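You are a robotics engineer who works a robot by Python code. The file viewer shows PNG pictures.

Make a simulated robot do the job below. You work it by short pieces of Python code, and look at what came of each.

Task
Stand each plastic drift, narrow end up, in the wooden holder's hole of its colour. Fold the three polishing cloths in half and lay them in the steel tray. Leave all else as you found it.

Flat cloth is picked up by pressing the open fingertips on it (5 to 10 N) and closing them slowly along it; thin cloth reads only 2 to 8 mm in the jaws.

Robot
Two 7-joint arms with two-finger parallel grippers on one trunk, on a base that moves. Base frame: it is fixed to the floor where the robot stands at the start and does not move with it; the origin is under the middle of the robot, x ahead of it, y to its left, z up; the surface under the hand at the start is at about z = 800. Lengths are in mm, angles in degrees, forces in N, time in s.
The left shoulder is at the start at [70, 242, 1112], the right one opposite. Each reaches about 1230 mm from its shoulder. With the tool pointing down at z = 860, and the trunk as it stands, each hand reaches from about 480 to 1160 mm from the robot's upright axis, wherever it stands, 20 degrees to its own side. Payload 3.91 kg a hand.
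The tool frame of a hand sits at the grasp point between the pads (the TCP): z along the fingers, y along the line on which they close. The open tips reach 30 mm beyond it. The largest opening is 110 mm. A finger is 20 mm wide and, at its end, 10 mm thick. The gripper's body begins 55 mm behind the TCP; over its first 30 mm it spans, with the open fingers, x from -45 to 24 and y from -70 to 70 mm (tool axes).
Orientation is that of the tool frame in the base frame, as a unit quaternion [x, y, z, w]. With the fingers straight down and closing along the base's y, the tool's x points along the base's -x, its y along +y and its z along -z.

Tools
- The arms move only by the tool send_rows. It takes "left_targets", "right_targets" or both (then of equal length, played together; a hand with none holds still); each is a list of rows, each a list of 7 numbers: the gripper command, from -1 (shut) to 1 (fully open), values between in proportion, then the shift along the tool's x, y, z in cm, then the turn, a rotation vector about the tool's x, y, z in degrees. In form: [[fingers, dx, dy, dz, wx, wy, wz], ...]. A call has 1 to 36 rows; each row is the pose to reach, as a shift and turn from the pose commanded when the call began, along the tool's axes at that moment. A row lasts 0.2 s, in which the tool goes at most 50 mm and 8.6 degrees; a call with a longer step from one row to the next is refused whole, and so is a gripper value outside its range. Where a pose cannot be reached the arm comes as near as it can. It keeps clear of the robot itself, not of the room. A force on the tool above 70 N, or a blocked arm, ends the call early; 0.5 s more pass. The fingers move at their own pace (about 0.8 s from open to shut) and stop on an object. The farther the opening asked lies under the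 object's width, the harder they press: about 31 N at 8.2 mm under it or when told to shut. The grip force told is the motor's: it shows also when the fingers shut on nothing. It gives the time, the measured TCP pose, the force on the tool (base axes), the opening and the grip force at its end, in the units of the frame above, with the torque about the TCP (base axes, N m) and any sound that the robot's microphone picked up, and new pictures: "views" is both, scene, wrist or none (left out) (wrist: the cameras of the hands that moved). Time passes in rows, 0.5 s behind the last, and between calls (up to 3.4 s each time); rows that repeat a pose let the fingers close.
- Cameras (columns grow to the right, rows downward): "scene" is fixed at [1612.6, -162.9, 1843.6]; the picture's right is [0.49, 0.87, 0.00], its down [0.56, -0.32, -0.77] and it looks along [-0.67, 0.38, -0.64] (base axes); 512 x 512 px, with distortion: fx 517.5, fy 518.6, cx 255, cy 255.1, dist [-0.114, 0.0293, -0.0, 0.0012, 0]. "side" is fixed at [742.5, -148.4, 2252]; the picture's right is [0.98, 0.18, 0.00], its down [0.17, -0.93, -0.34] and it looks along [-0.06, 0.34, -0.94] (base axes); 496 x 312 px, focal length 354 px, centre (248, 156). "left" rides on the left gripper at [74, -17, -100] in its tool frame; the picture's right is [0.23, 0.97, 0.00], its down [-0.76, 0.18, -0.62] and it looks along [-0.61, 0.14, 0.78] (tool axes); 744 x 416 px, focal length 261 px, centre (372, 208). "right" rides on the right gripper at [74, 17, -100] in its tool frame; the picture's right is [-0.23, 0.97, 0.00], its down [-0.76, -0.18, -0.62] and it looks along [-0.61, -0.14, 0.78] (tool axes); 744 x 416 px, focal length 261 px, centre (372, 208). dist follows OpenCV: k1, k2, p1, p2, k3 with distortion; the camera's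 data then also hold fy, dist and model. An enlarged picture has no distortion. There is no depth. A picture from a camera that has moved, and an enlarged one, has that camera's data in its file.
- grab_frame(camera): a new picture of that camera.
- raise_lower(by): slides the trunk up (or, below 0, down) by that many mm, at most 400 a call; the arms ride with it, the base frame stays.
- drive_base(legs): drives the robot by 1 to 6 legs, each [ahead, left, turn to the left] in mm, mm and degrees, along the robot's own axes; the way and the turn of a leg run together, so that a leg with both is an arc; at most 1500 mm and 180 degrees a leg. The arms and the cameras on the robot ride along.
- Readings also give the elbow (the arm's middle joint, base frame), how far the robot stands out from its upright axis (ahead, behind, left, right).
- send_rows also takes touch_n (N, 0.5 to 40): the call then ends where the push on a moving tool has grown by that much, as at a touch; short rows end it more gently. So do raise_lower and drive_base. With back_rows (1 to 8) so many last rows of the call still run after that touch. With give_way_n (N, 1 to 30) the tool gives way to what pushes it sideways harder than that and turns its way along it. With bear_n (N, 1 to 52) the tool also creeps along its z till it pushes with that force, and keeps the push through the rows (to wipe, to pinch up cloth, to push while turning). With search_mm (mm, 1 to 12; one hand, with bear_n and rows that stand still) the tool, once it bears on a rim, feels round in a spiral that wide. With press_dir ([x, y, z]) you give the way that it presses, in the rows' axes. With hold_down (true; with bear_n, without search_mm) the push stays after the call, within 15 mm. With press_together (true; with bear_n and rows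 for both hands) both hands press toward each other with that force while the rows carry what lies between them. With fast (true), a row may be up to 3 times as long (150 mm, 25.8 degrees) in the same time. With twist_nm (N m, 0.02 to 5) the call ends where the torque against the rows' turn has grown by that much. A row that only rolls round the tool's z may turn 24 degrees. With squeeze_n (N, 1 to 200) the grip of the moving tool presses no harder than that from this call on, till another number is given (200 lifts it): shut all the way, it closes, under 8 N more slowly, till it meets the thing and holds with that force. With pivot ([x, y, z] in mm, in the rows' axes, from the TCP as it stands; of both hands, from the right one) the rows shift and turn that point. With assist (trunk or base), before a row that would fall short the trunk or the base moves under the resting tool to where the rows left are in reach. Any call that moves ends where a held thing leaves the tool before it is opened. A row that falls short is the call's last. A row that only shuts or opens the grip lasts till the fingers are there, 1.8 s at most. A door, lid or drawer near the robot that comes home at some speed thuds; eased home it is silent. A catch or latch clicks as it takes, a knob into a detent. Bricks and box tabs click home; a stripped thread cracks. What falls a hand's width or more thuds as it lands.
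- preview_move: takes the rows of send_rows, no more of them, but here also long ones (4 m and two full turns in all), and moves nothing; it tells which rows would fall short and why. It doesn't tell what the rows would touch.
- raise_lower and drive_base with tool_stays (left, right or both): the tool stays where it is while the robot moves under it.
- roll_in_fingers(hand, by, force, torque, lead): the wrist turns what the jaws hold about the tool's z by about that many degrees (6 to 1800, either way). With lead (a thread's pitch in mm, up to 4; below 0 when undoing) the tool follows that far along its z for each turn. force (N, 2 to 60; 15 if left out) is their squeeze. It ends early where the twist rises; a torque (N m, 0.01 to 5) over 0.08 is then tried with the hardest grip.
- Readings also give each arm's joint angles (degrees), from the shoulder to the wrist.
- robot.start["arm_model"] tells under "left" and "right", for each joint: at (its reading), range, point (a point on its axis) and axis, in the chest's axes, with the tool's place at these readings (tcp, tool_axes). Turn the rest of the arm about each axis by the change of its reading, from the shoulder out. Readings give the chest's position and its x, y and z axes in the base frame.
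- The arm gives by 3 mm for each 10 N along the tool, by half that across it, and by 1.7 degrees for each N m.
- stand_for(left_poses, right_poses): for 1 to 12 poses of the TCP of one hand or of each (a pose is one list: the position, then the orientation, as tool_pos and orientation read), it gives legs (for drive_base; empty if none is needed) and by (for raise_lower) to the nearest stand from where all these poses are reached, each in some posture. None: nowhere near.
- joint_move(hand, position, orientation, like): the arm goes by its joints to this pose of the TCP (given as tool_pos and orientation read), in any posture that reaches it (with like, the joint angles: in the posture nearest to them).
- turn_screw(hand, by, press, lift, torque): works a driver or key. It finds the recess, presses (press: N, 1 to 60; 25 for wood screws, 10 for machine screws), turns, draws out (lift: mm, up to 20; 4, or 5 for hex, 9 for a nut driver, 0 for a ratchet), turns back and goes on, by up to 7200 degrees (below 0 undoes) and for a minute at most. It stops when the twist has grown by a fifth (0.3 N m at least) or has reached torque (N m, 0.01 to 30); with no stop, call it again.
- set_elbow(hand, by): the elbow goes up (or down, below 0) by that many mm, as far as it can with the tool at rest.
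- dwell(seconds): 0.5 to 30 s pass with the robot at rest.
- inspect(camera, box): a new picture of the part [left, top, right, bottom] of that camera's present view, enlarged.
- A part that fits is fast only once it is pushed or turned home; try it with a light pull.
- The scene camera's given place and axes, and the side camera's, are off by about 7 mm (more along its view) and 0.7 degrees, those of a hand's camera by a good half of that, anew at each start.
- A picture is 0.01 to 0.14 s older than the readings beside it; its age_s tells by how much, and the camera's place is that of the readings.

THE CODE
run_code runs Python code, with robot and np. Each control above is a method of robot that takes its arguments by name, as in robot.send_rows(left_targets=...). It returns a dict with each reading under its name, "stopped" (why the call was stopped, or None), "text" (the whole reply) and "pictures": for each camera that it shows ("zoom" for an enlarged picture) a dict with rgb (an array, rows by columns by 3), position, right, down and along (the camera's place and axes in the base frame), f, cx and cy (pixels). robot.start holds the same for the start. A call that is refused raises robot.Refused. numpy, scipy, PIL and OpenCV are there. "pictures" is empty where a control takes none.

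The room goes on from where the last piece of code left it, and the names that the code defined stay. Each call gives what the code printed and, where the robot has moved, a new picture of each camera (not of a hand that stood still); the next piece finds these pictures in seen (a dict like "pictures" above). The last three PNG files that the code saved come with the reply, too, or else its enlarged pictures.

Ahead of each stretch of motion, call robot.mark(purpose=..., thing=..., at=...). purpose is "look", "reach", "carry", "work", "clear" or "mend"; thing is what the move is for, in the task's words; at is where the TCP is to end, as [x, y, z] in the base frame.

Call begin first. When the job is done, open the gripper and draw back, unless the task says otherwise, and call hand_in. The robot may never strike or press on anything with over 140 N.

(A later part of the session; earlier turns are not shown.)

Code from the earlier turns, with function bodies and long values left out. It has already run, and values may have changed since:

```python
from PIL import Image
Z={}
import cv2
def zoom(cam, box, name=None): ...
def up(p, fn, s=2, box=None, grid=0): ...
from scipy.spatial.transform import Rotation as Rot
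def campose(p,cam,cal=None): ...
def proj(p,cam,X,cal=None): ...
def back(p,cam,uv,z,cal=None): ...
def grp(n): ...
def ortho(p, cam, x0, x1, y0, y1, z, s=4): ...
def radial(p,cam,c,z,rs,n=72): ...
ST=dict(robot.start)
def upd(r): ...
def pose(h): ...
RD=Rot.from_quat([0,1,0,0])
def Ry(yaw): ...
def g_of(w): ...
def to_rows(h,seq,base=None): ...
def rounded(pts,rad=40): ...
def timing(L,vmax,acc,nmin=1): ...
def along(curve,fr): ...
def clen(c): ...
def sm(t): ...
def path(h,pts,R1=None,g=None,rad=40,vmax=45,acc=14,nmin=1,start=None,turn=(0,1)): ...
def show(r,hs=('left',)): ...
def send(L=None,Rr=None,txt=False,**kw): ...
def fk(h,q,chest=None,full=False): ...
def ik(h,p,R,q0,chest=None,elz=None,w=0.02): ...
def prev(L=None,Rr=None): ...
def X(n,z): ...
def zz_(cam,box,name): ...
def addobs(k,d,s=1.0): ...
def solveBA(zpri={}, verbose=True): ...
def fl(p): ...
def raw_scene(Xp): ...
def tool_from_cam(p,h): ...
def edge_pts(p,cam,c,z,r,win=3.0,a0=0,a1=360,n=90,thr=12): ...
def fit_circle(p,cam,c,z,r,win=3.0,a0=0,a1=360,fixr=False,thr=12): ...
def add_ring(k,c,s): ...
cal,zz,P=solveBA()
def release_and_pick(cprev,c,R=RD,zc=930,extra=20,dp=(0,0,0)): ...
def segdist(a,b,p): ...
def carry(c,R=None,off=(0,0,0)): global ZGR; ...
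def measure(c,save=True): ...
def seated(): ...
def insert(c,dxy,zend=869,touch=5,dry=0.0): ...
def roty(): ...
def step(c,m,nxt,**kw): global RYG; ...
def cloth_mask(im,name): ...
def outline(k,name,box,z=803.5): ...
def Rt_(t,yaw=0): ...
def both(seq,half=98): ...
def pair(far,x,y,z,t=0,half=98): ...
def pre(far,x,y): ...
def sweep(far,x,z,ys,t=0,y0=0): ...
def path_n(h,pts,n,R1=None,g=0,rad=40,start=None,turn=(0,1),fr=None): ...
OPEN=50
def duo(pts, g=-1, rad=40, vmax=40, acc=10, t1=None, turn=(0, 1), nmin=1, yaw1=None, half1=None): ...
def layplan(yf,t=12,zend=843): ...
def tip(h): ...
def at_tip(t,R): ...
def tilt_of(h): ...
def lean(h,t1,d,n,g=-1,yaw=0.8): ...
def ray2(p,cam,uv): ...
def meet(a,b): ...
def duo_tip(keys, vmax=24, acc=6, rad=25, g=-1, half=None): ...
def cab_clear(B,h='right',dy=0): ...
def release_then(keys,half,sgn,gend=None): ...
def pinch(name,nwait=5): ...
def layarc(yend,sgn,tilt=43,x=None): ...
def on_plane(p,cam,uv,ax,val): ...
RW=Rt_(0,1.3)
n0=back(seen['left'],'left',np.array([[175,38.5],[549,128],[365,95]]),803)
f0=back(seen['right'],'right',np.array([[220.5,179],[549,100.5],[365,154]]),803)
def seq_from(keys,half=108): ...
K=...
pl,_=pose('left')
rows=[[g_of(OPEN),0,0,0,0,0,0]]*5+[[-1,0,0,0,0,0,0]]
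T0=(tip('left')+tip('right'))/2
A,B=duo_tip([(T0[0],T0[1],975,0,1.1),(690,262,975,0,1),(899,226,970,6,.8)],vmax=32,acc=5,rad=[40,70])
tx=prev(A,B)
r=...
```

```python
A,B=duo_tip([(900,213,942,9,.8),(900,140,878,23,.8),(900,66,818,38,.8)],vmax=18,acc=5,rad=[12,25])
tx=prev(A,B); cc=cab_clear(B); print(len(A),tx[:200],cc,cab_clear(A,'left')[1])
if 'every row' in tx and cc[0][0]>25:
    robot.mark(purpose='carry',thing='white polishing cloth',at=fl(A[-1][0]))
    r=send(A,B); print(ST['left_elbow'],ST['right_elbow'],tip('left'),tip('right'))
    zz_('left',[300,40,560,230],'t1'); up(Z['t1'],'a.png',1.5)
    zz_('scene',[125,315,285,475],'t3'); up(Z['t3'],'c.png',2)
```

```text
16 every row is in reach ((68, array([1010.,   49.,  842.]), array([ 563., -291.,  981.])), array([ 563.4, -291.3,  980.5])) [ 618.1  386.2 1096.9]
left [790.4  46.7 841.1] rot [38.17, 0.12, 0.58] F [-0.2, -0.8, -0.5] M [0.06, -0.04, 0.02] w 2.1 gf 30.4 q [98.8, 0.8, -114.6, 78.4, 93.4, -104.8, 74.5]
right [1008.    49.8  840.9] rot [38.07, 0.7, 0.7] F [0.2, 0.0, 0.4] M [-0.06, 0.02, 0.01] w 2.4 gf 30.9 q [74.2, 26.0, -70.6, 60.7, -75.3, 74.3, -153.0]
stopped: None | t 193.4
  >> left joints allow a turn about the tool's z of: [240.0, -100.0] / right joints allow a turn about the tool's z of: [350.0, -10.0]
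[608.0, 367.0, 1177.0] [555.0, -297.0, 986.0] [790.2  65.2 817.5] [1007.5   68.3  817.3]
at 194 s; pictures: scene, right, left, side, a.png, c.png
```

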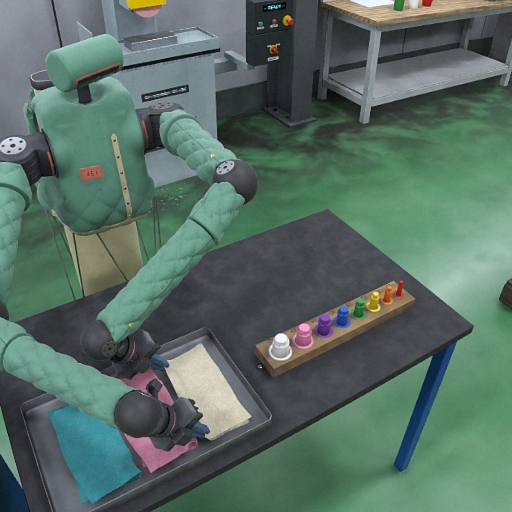

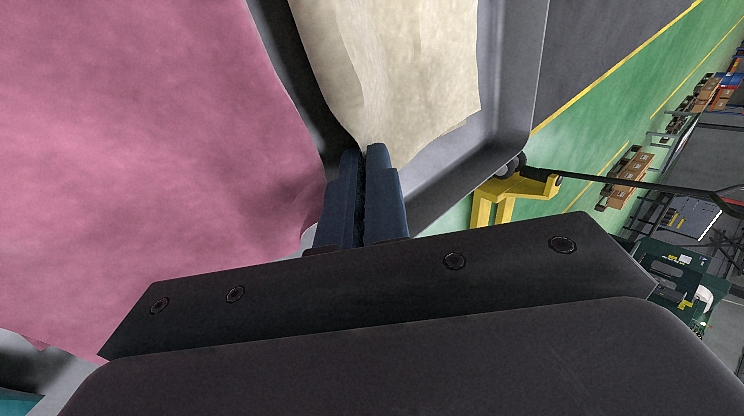

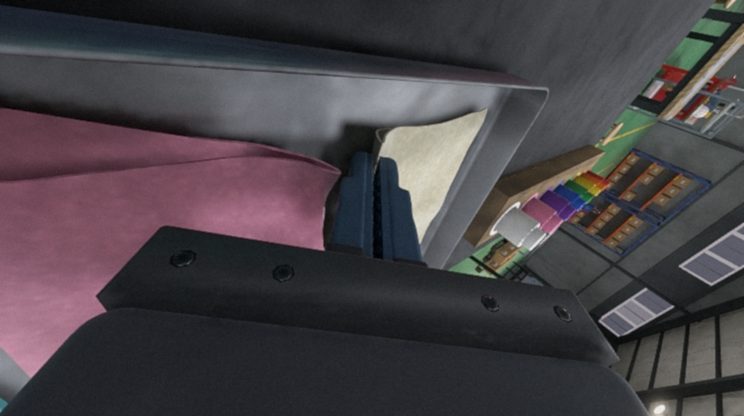

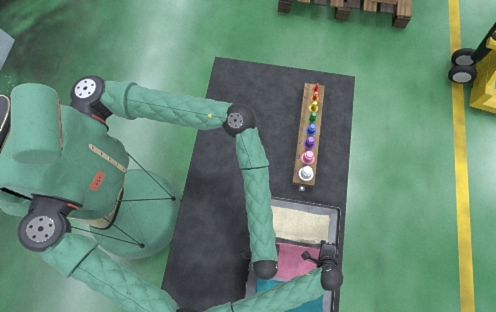

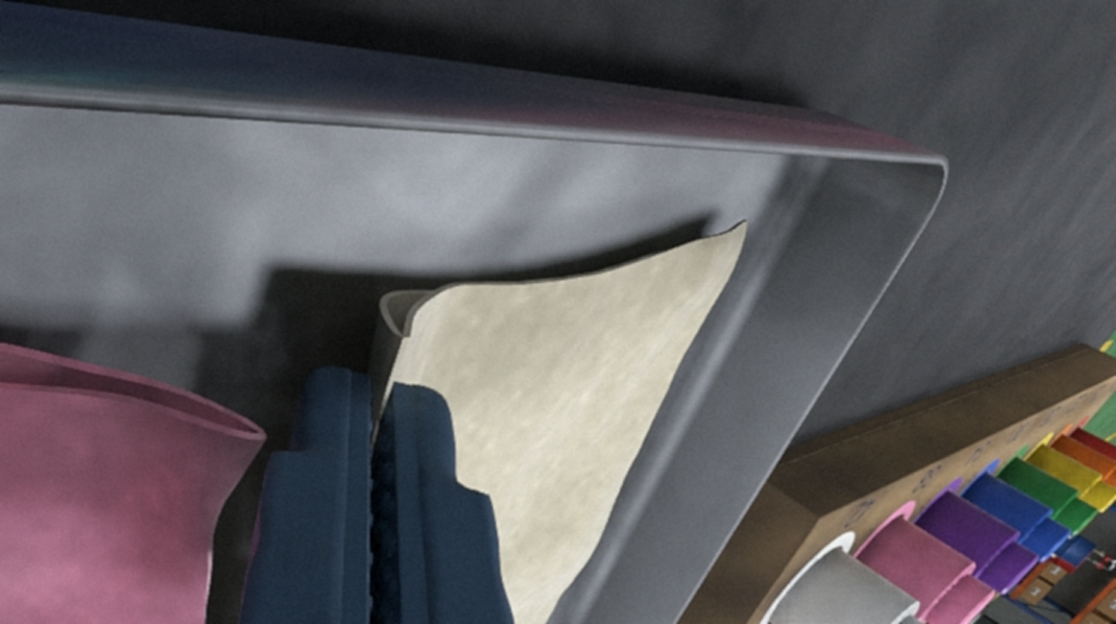

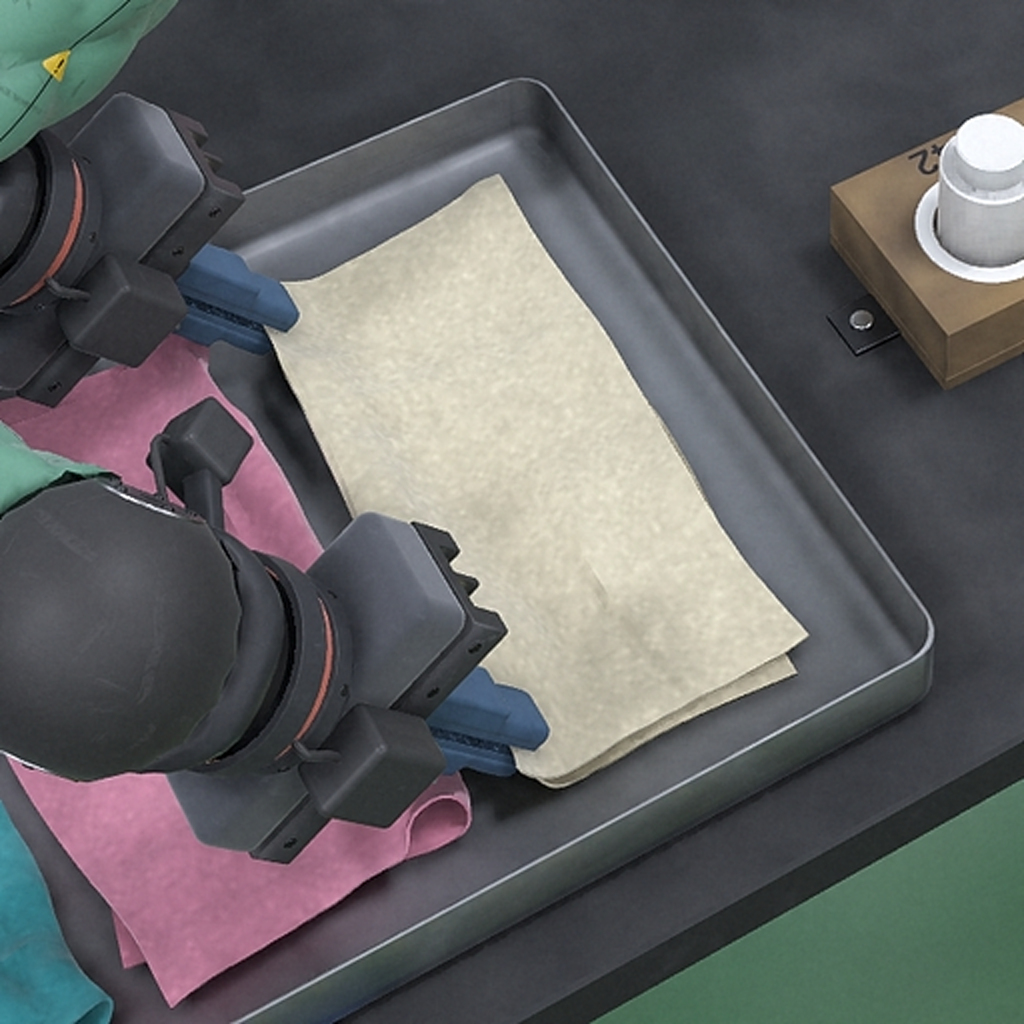

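```python
out=[]
for h in ('left','right'):
    p,R=pose(h); T=tip(h); sh=R.apply([0,5,0]); ax=R.apply([0,0,-1])
    c=rounded([T+sh,T+sh+ax*35,[T[0]-20,35,900],[T[0]-130,60,985]],[15,50]); fr=timing(clen(c),36,7); rv=(RD*R.inv()).as_rotvec()
    S=[(p,R,g_of(12)),(p+sh,R,g_of(22)),(p+sh,R,g_of(22))]
    for q_,f in zip(along(c,fr),fr):
        Rq=Rot.from_rotvec(rv*np.clip((f-.1)/.9,0,1))*R; S.append((at_tip(q_,Rq),Rq,g_of(22) if f<.35 else 1.0))
    out.append(S)
A,B=out
while len(A)<len(B): A.append(A[-1])
while len(B)<len(A): B.append(B[-1])
tx=prev(A,B); print(len(A),tx[:200],cab_clear(B))
if 'every row' in tx:
    robot.mark(purpose='clear',thing='white polishing cloth',at=fl(A[-1][0]))
    r=send(A,B)
    zz_('scene',[10,290,285,512],'t3'); Image.fromarray(ortho(Z['t3'],'scene',715,1080,-300,230,807,2.5)).save('a.png')
    zz_('scene',[250,255,420,390],'t4'); up(Z['t4'],'b.png',2)
    zz_('side',[235,185,355,312],'t5'); up(Z['t5'],'c.png',2.5)
```

```text
15 every row is in reach ((61, array([1008.,   35.,  870.]), array([ 564., -303.,  996.])), array([ 566.4, -325.8, 1134.5]))
left [ 660.3   59.  1014.7] rot [0.46, 0.0, 0.11] F [0.3, 0.2, -0.1] M [-0.04, 0.05, 0.02] w 109.5 gf 0.1 q [107.4, 20.8, -98.2, 107.7, 104.3, -83.7, 85.0]
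right [ 877.    59.6 1015.4] rot [0.11, -0.23, -0.11] F [-0.2, 0.2, 0.1] M [-0.01, -0.01, 0.0] w 109.9 gf 0.0 q [93.1, 29.8, -83.3, 85.5, -88.6, 97.9, -124.0]
stopped: None | t 197.1
  >> left joints allow a turn about the tool's z of: [250.0, -90.0] / right joints allow a turn about the tool's z of: [300.0, -40.0]
at 197 s; pictures: scene, right, left, side, a.png, b.png, c.png
```

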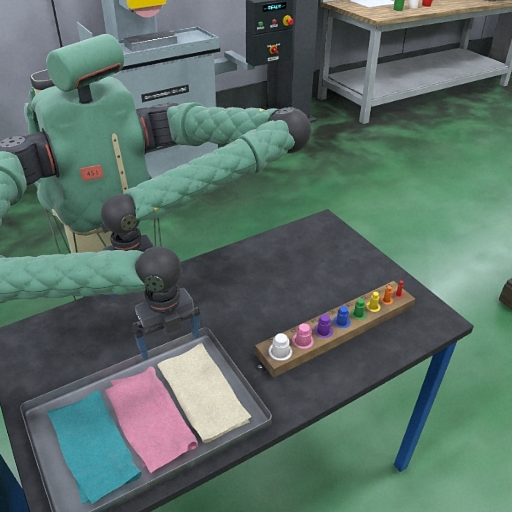

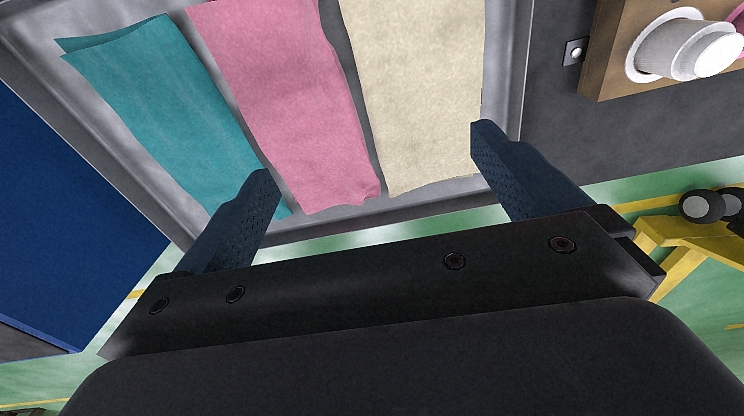

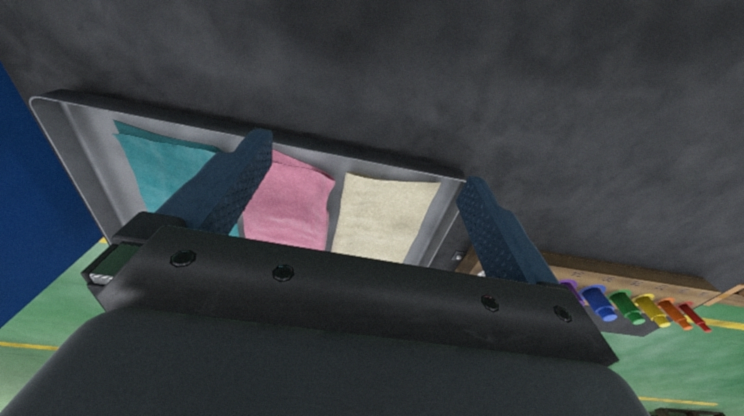

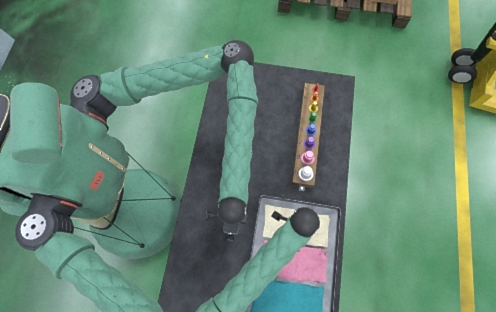

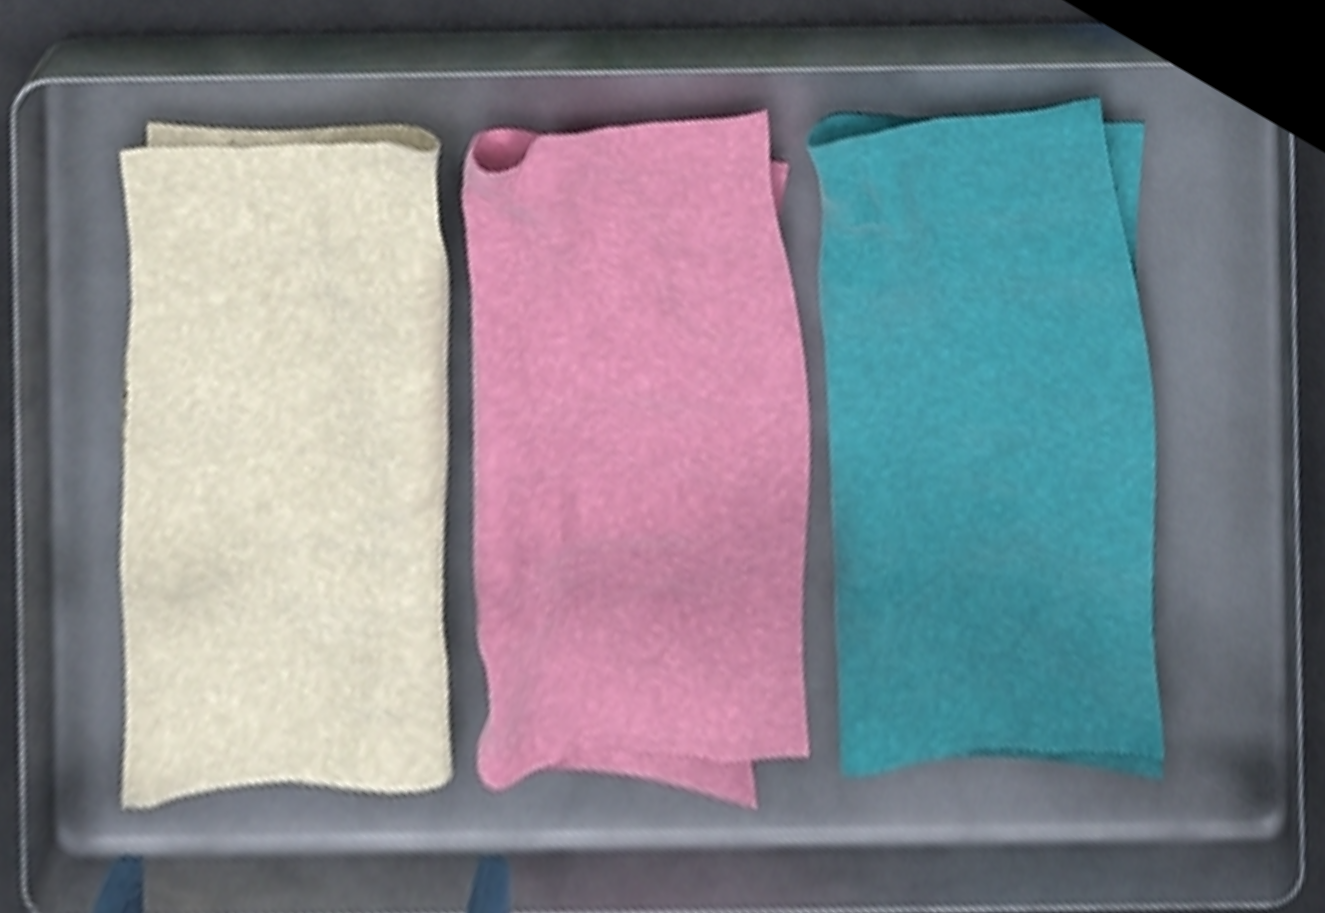

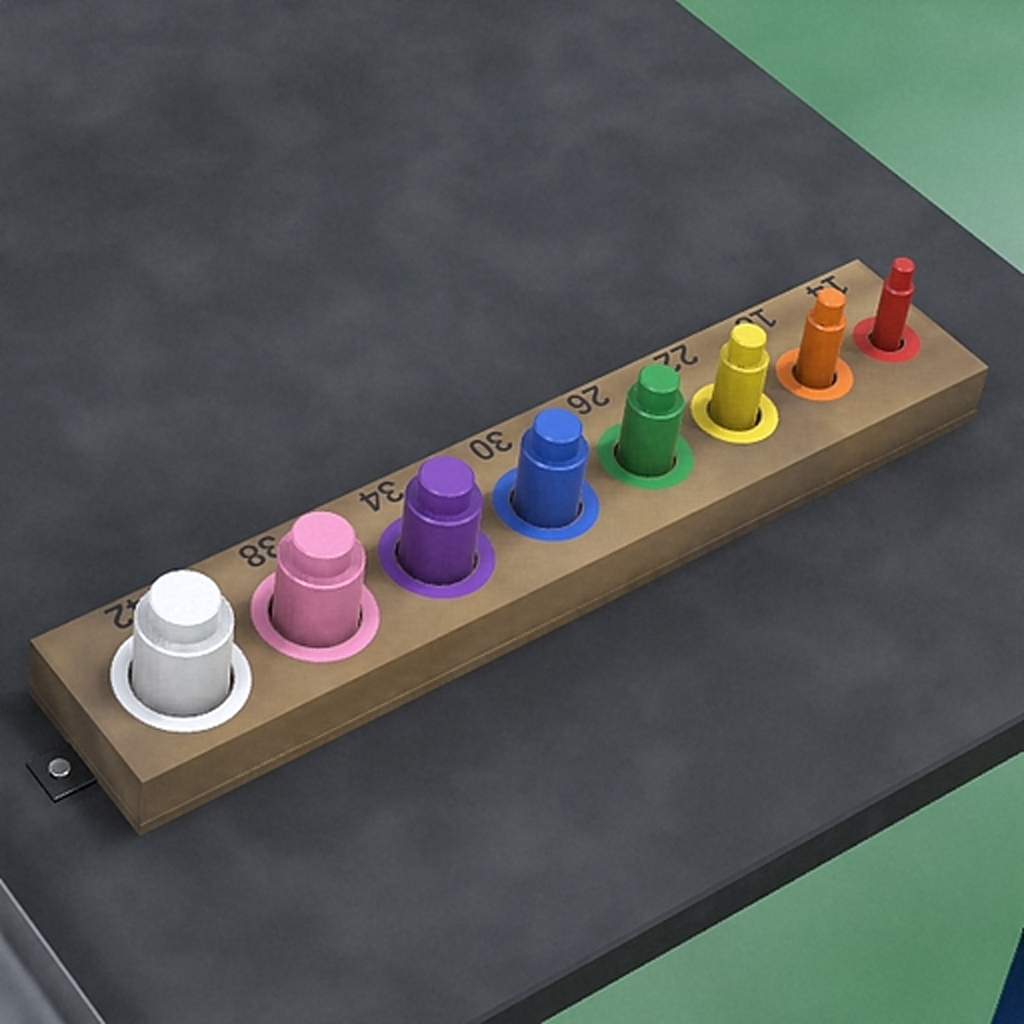

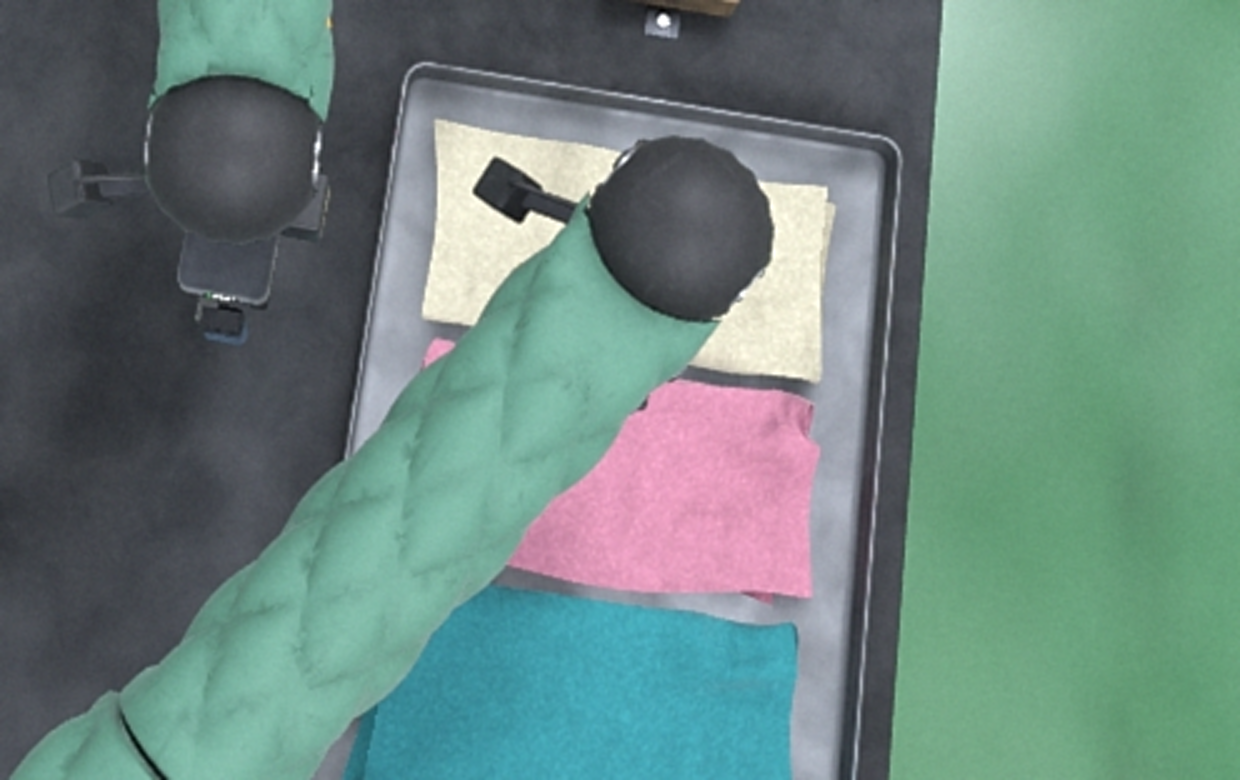

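```python
tops={'white':(186,598),'pink':(324,535),'purple':(447,477),'blue':(558,426),'green':(658,378),'yellow':(748,335),'orange':(831,298),'red':(903,265)}
for c,uv in tops.items(): print(c,(back(Z['t4'],'scene',np.array(uv)/2,884)-P['h_'+c])[:2])
for nm in ('teal','pink','white'):
    im=ortho(Z['t3'],'scene',740,1065,-280,208,807,1); m=cloth_mask(im,nm); pts=np.argwhere(m).astype('f4'); print(nm,'share of flat area',round(m.sum()/260**2,2),'box',np.round(cv2.minAreaRect(pts)[1]))
for nm,a,b in (('white far',(120,151),(147,122)),('pink far',(767,110),(788,163)),('pink near',(809,756),(757,808)),('teal far',(1100,97),(1144,124)),('teal near',(1163,760),(1162,778))): print(nm,round(np.linalg.norm(np.subtract(a,b))/2.5))
zz_('scene',[10,250,280,512],'t6'); print('same view as at the start:',Z['t6']['cx']==Z['sH']['cx'])
Image.fromarray(((Z['t6']['rgb'].astype(int)+Z['sH']['rgb'])//2).astype('u1')).resize((900,900)).save('a.png')
```

```text
white [-0.4  0.7]
pink [0.2 0.8]
purple [-0.2  0.6]
blue [0.2 0. ]
green [-0.6 -0.2]
yellow [-1.3 -0.2]
orange [-0.3 -0.1]
red [-0.1 -1.3]
teal share of flat area 0.5 box [272. 134.]
pink share of flat area 0.5 box [278. 137.]
white share of flat area 0.49 box [272. 131.]
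white far 16
pink far 23
pink near 29
teal far 21
teal near 7
same view as at the start: True
at 197 s; pictures: a.png
```

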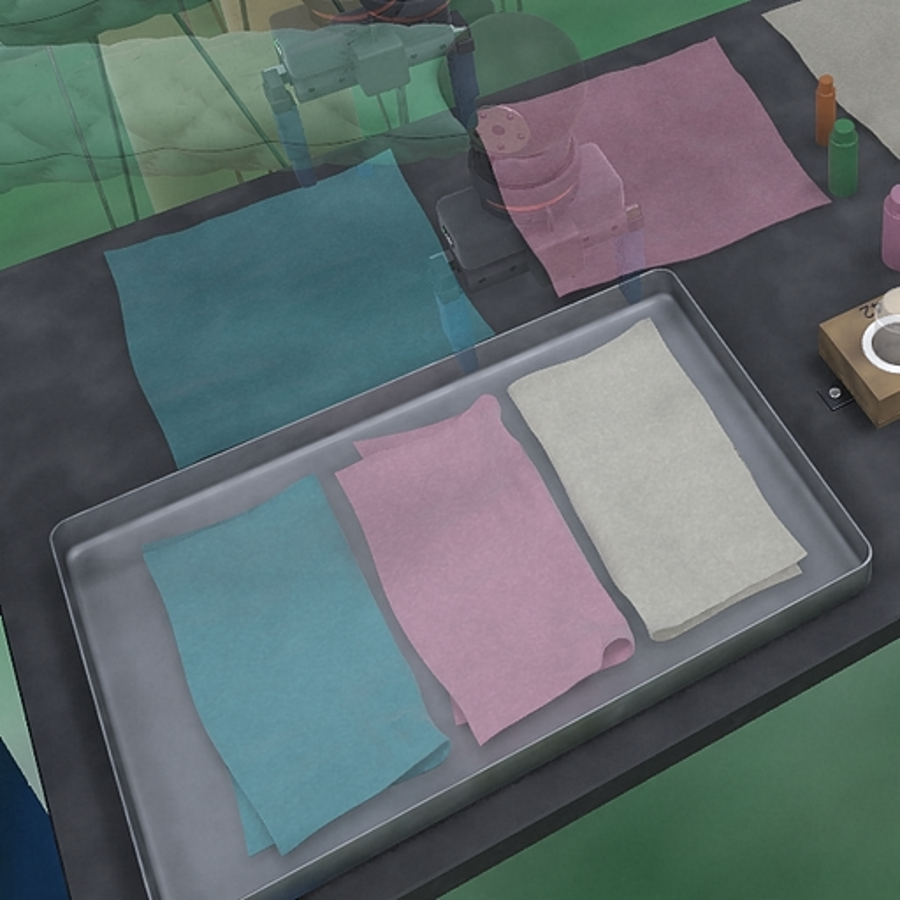

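Request:
hand_in()

```text
Handed in.
```

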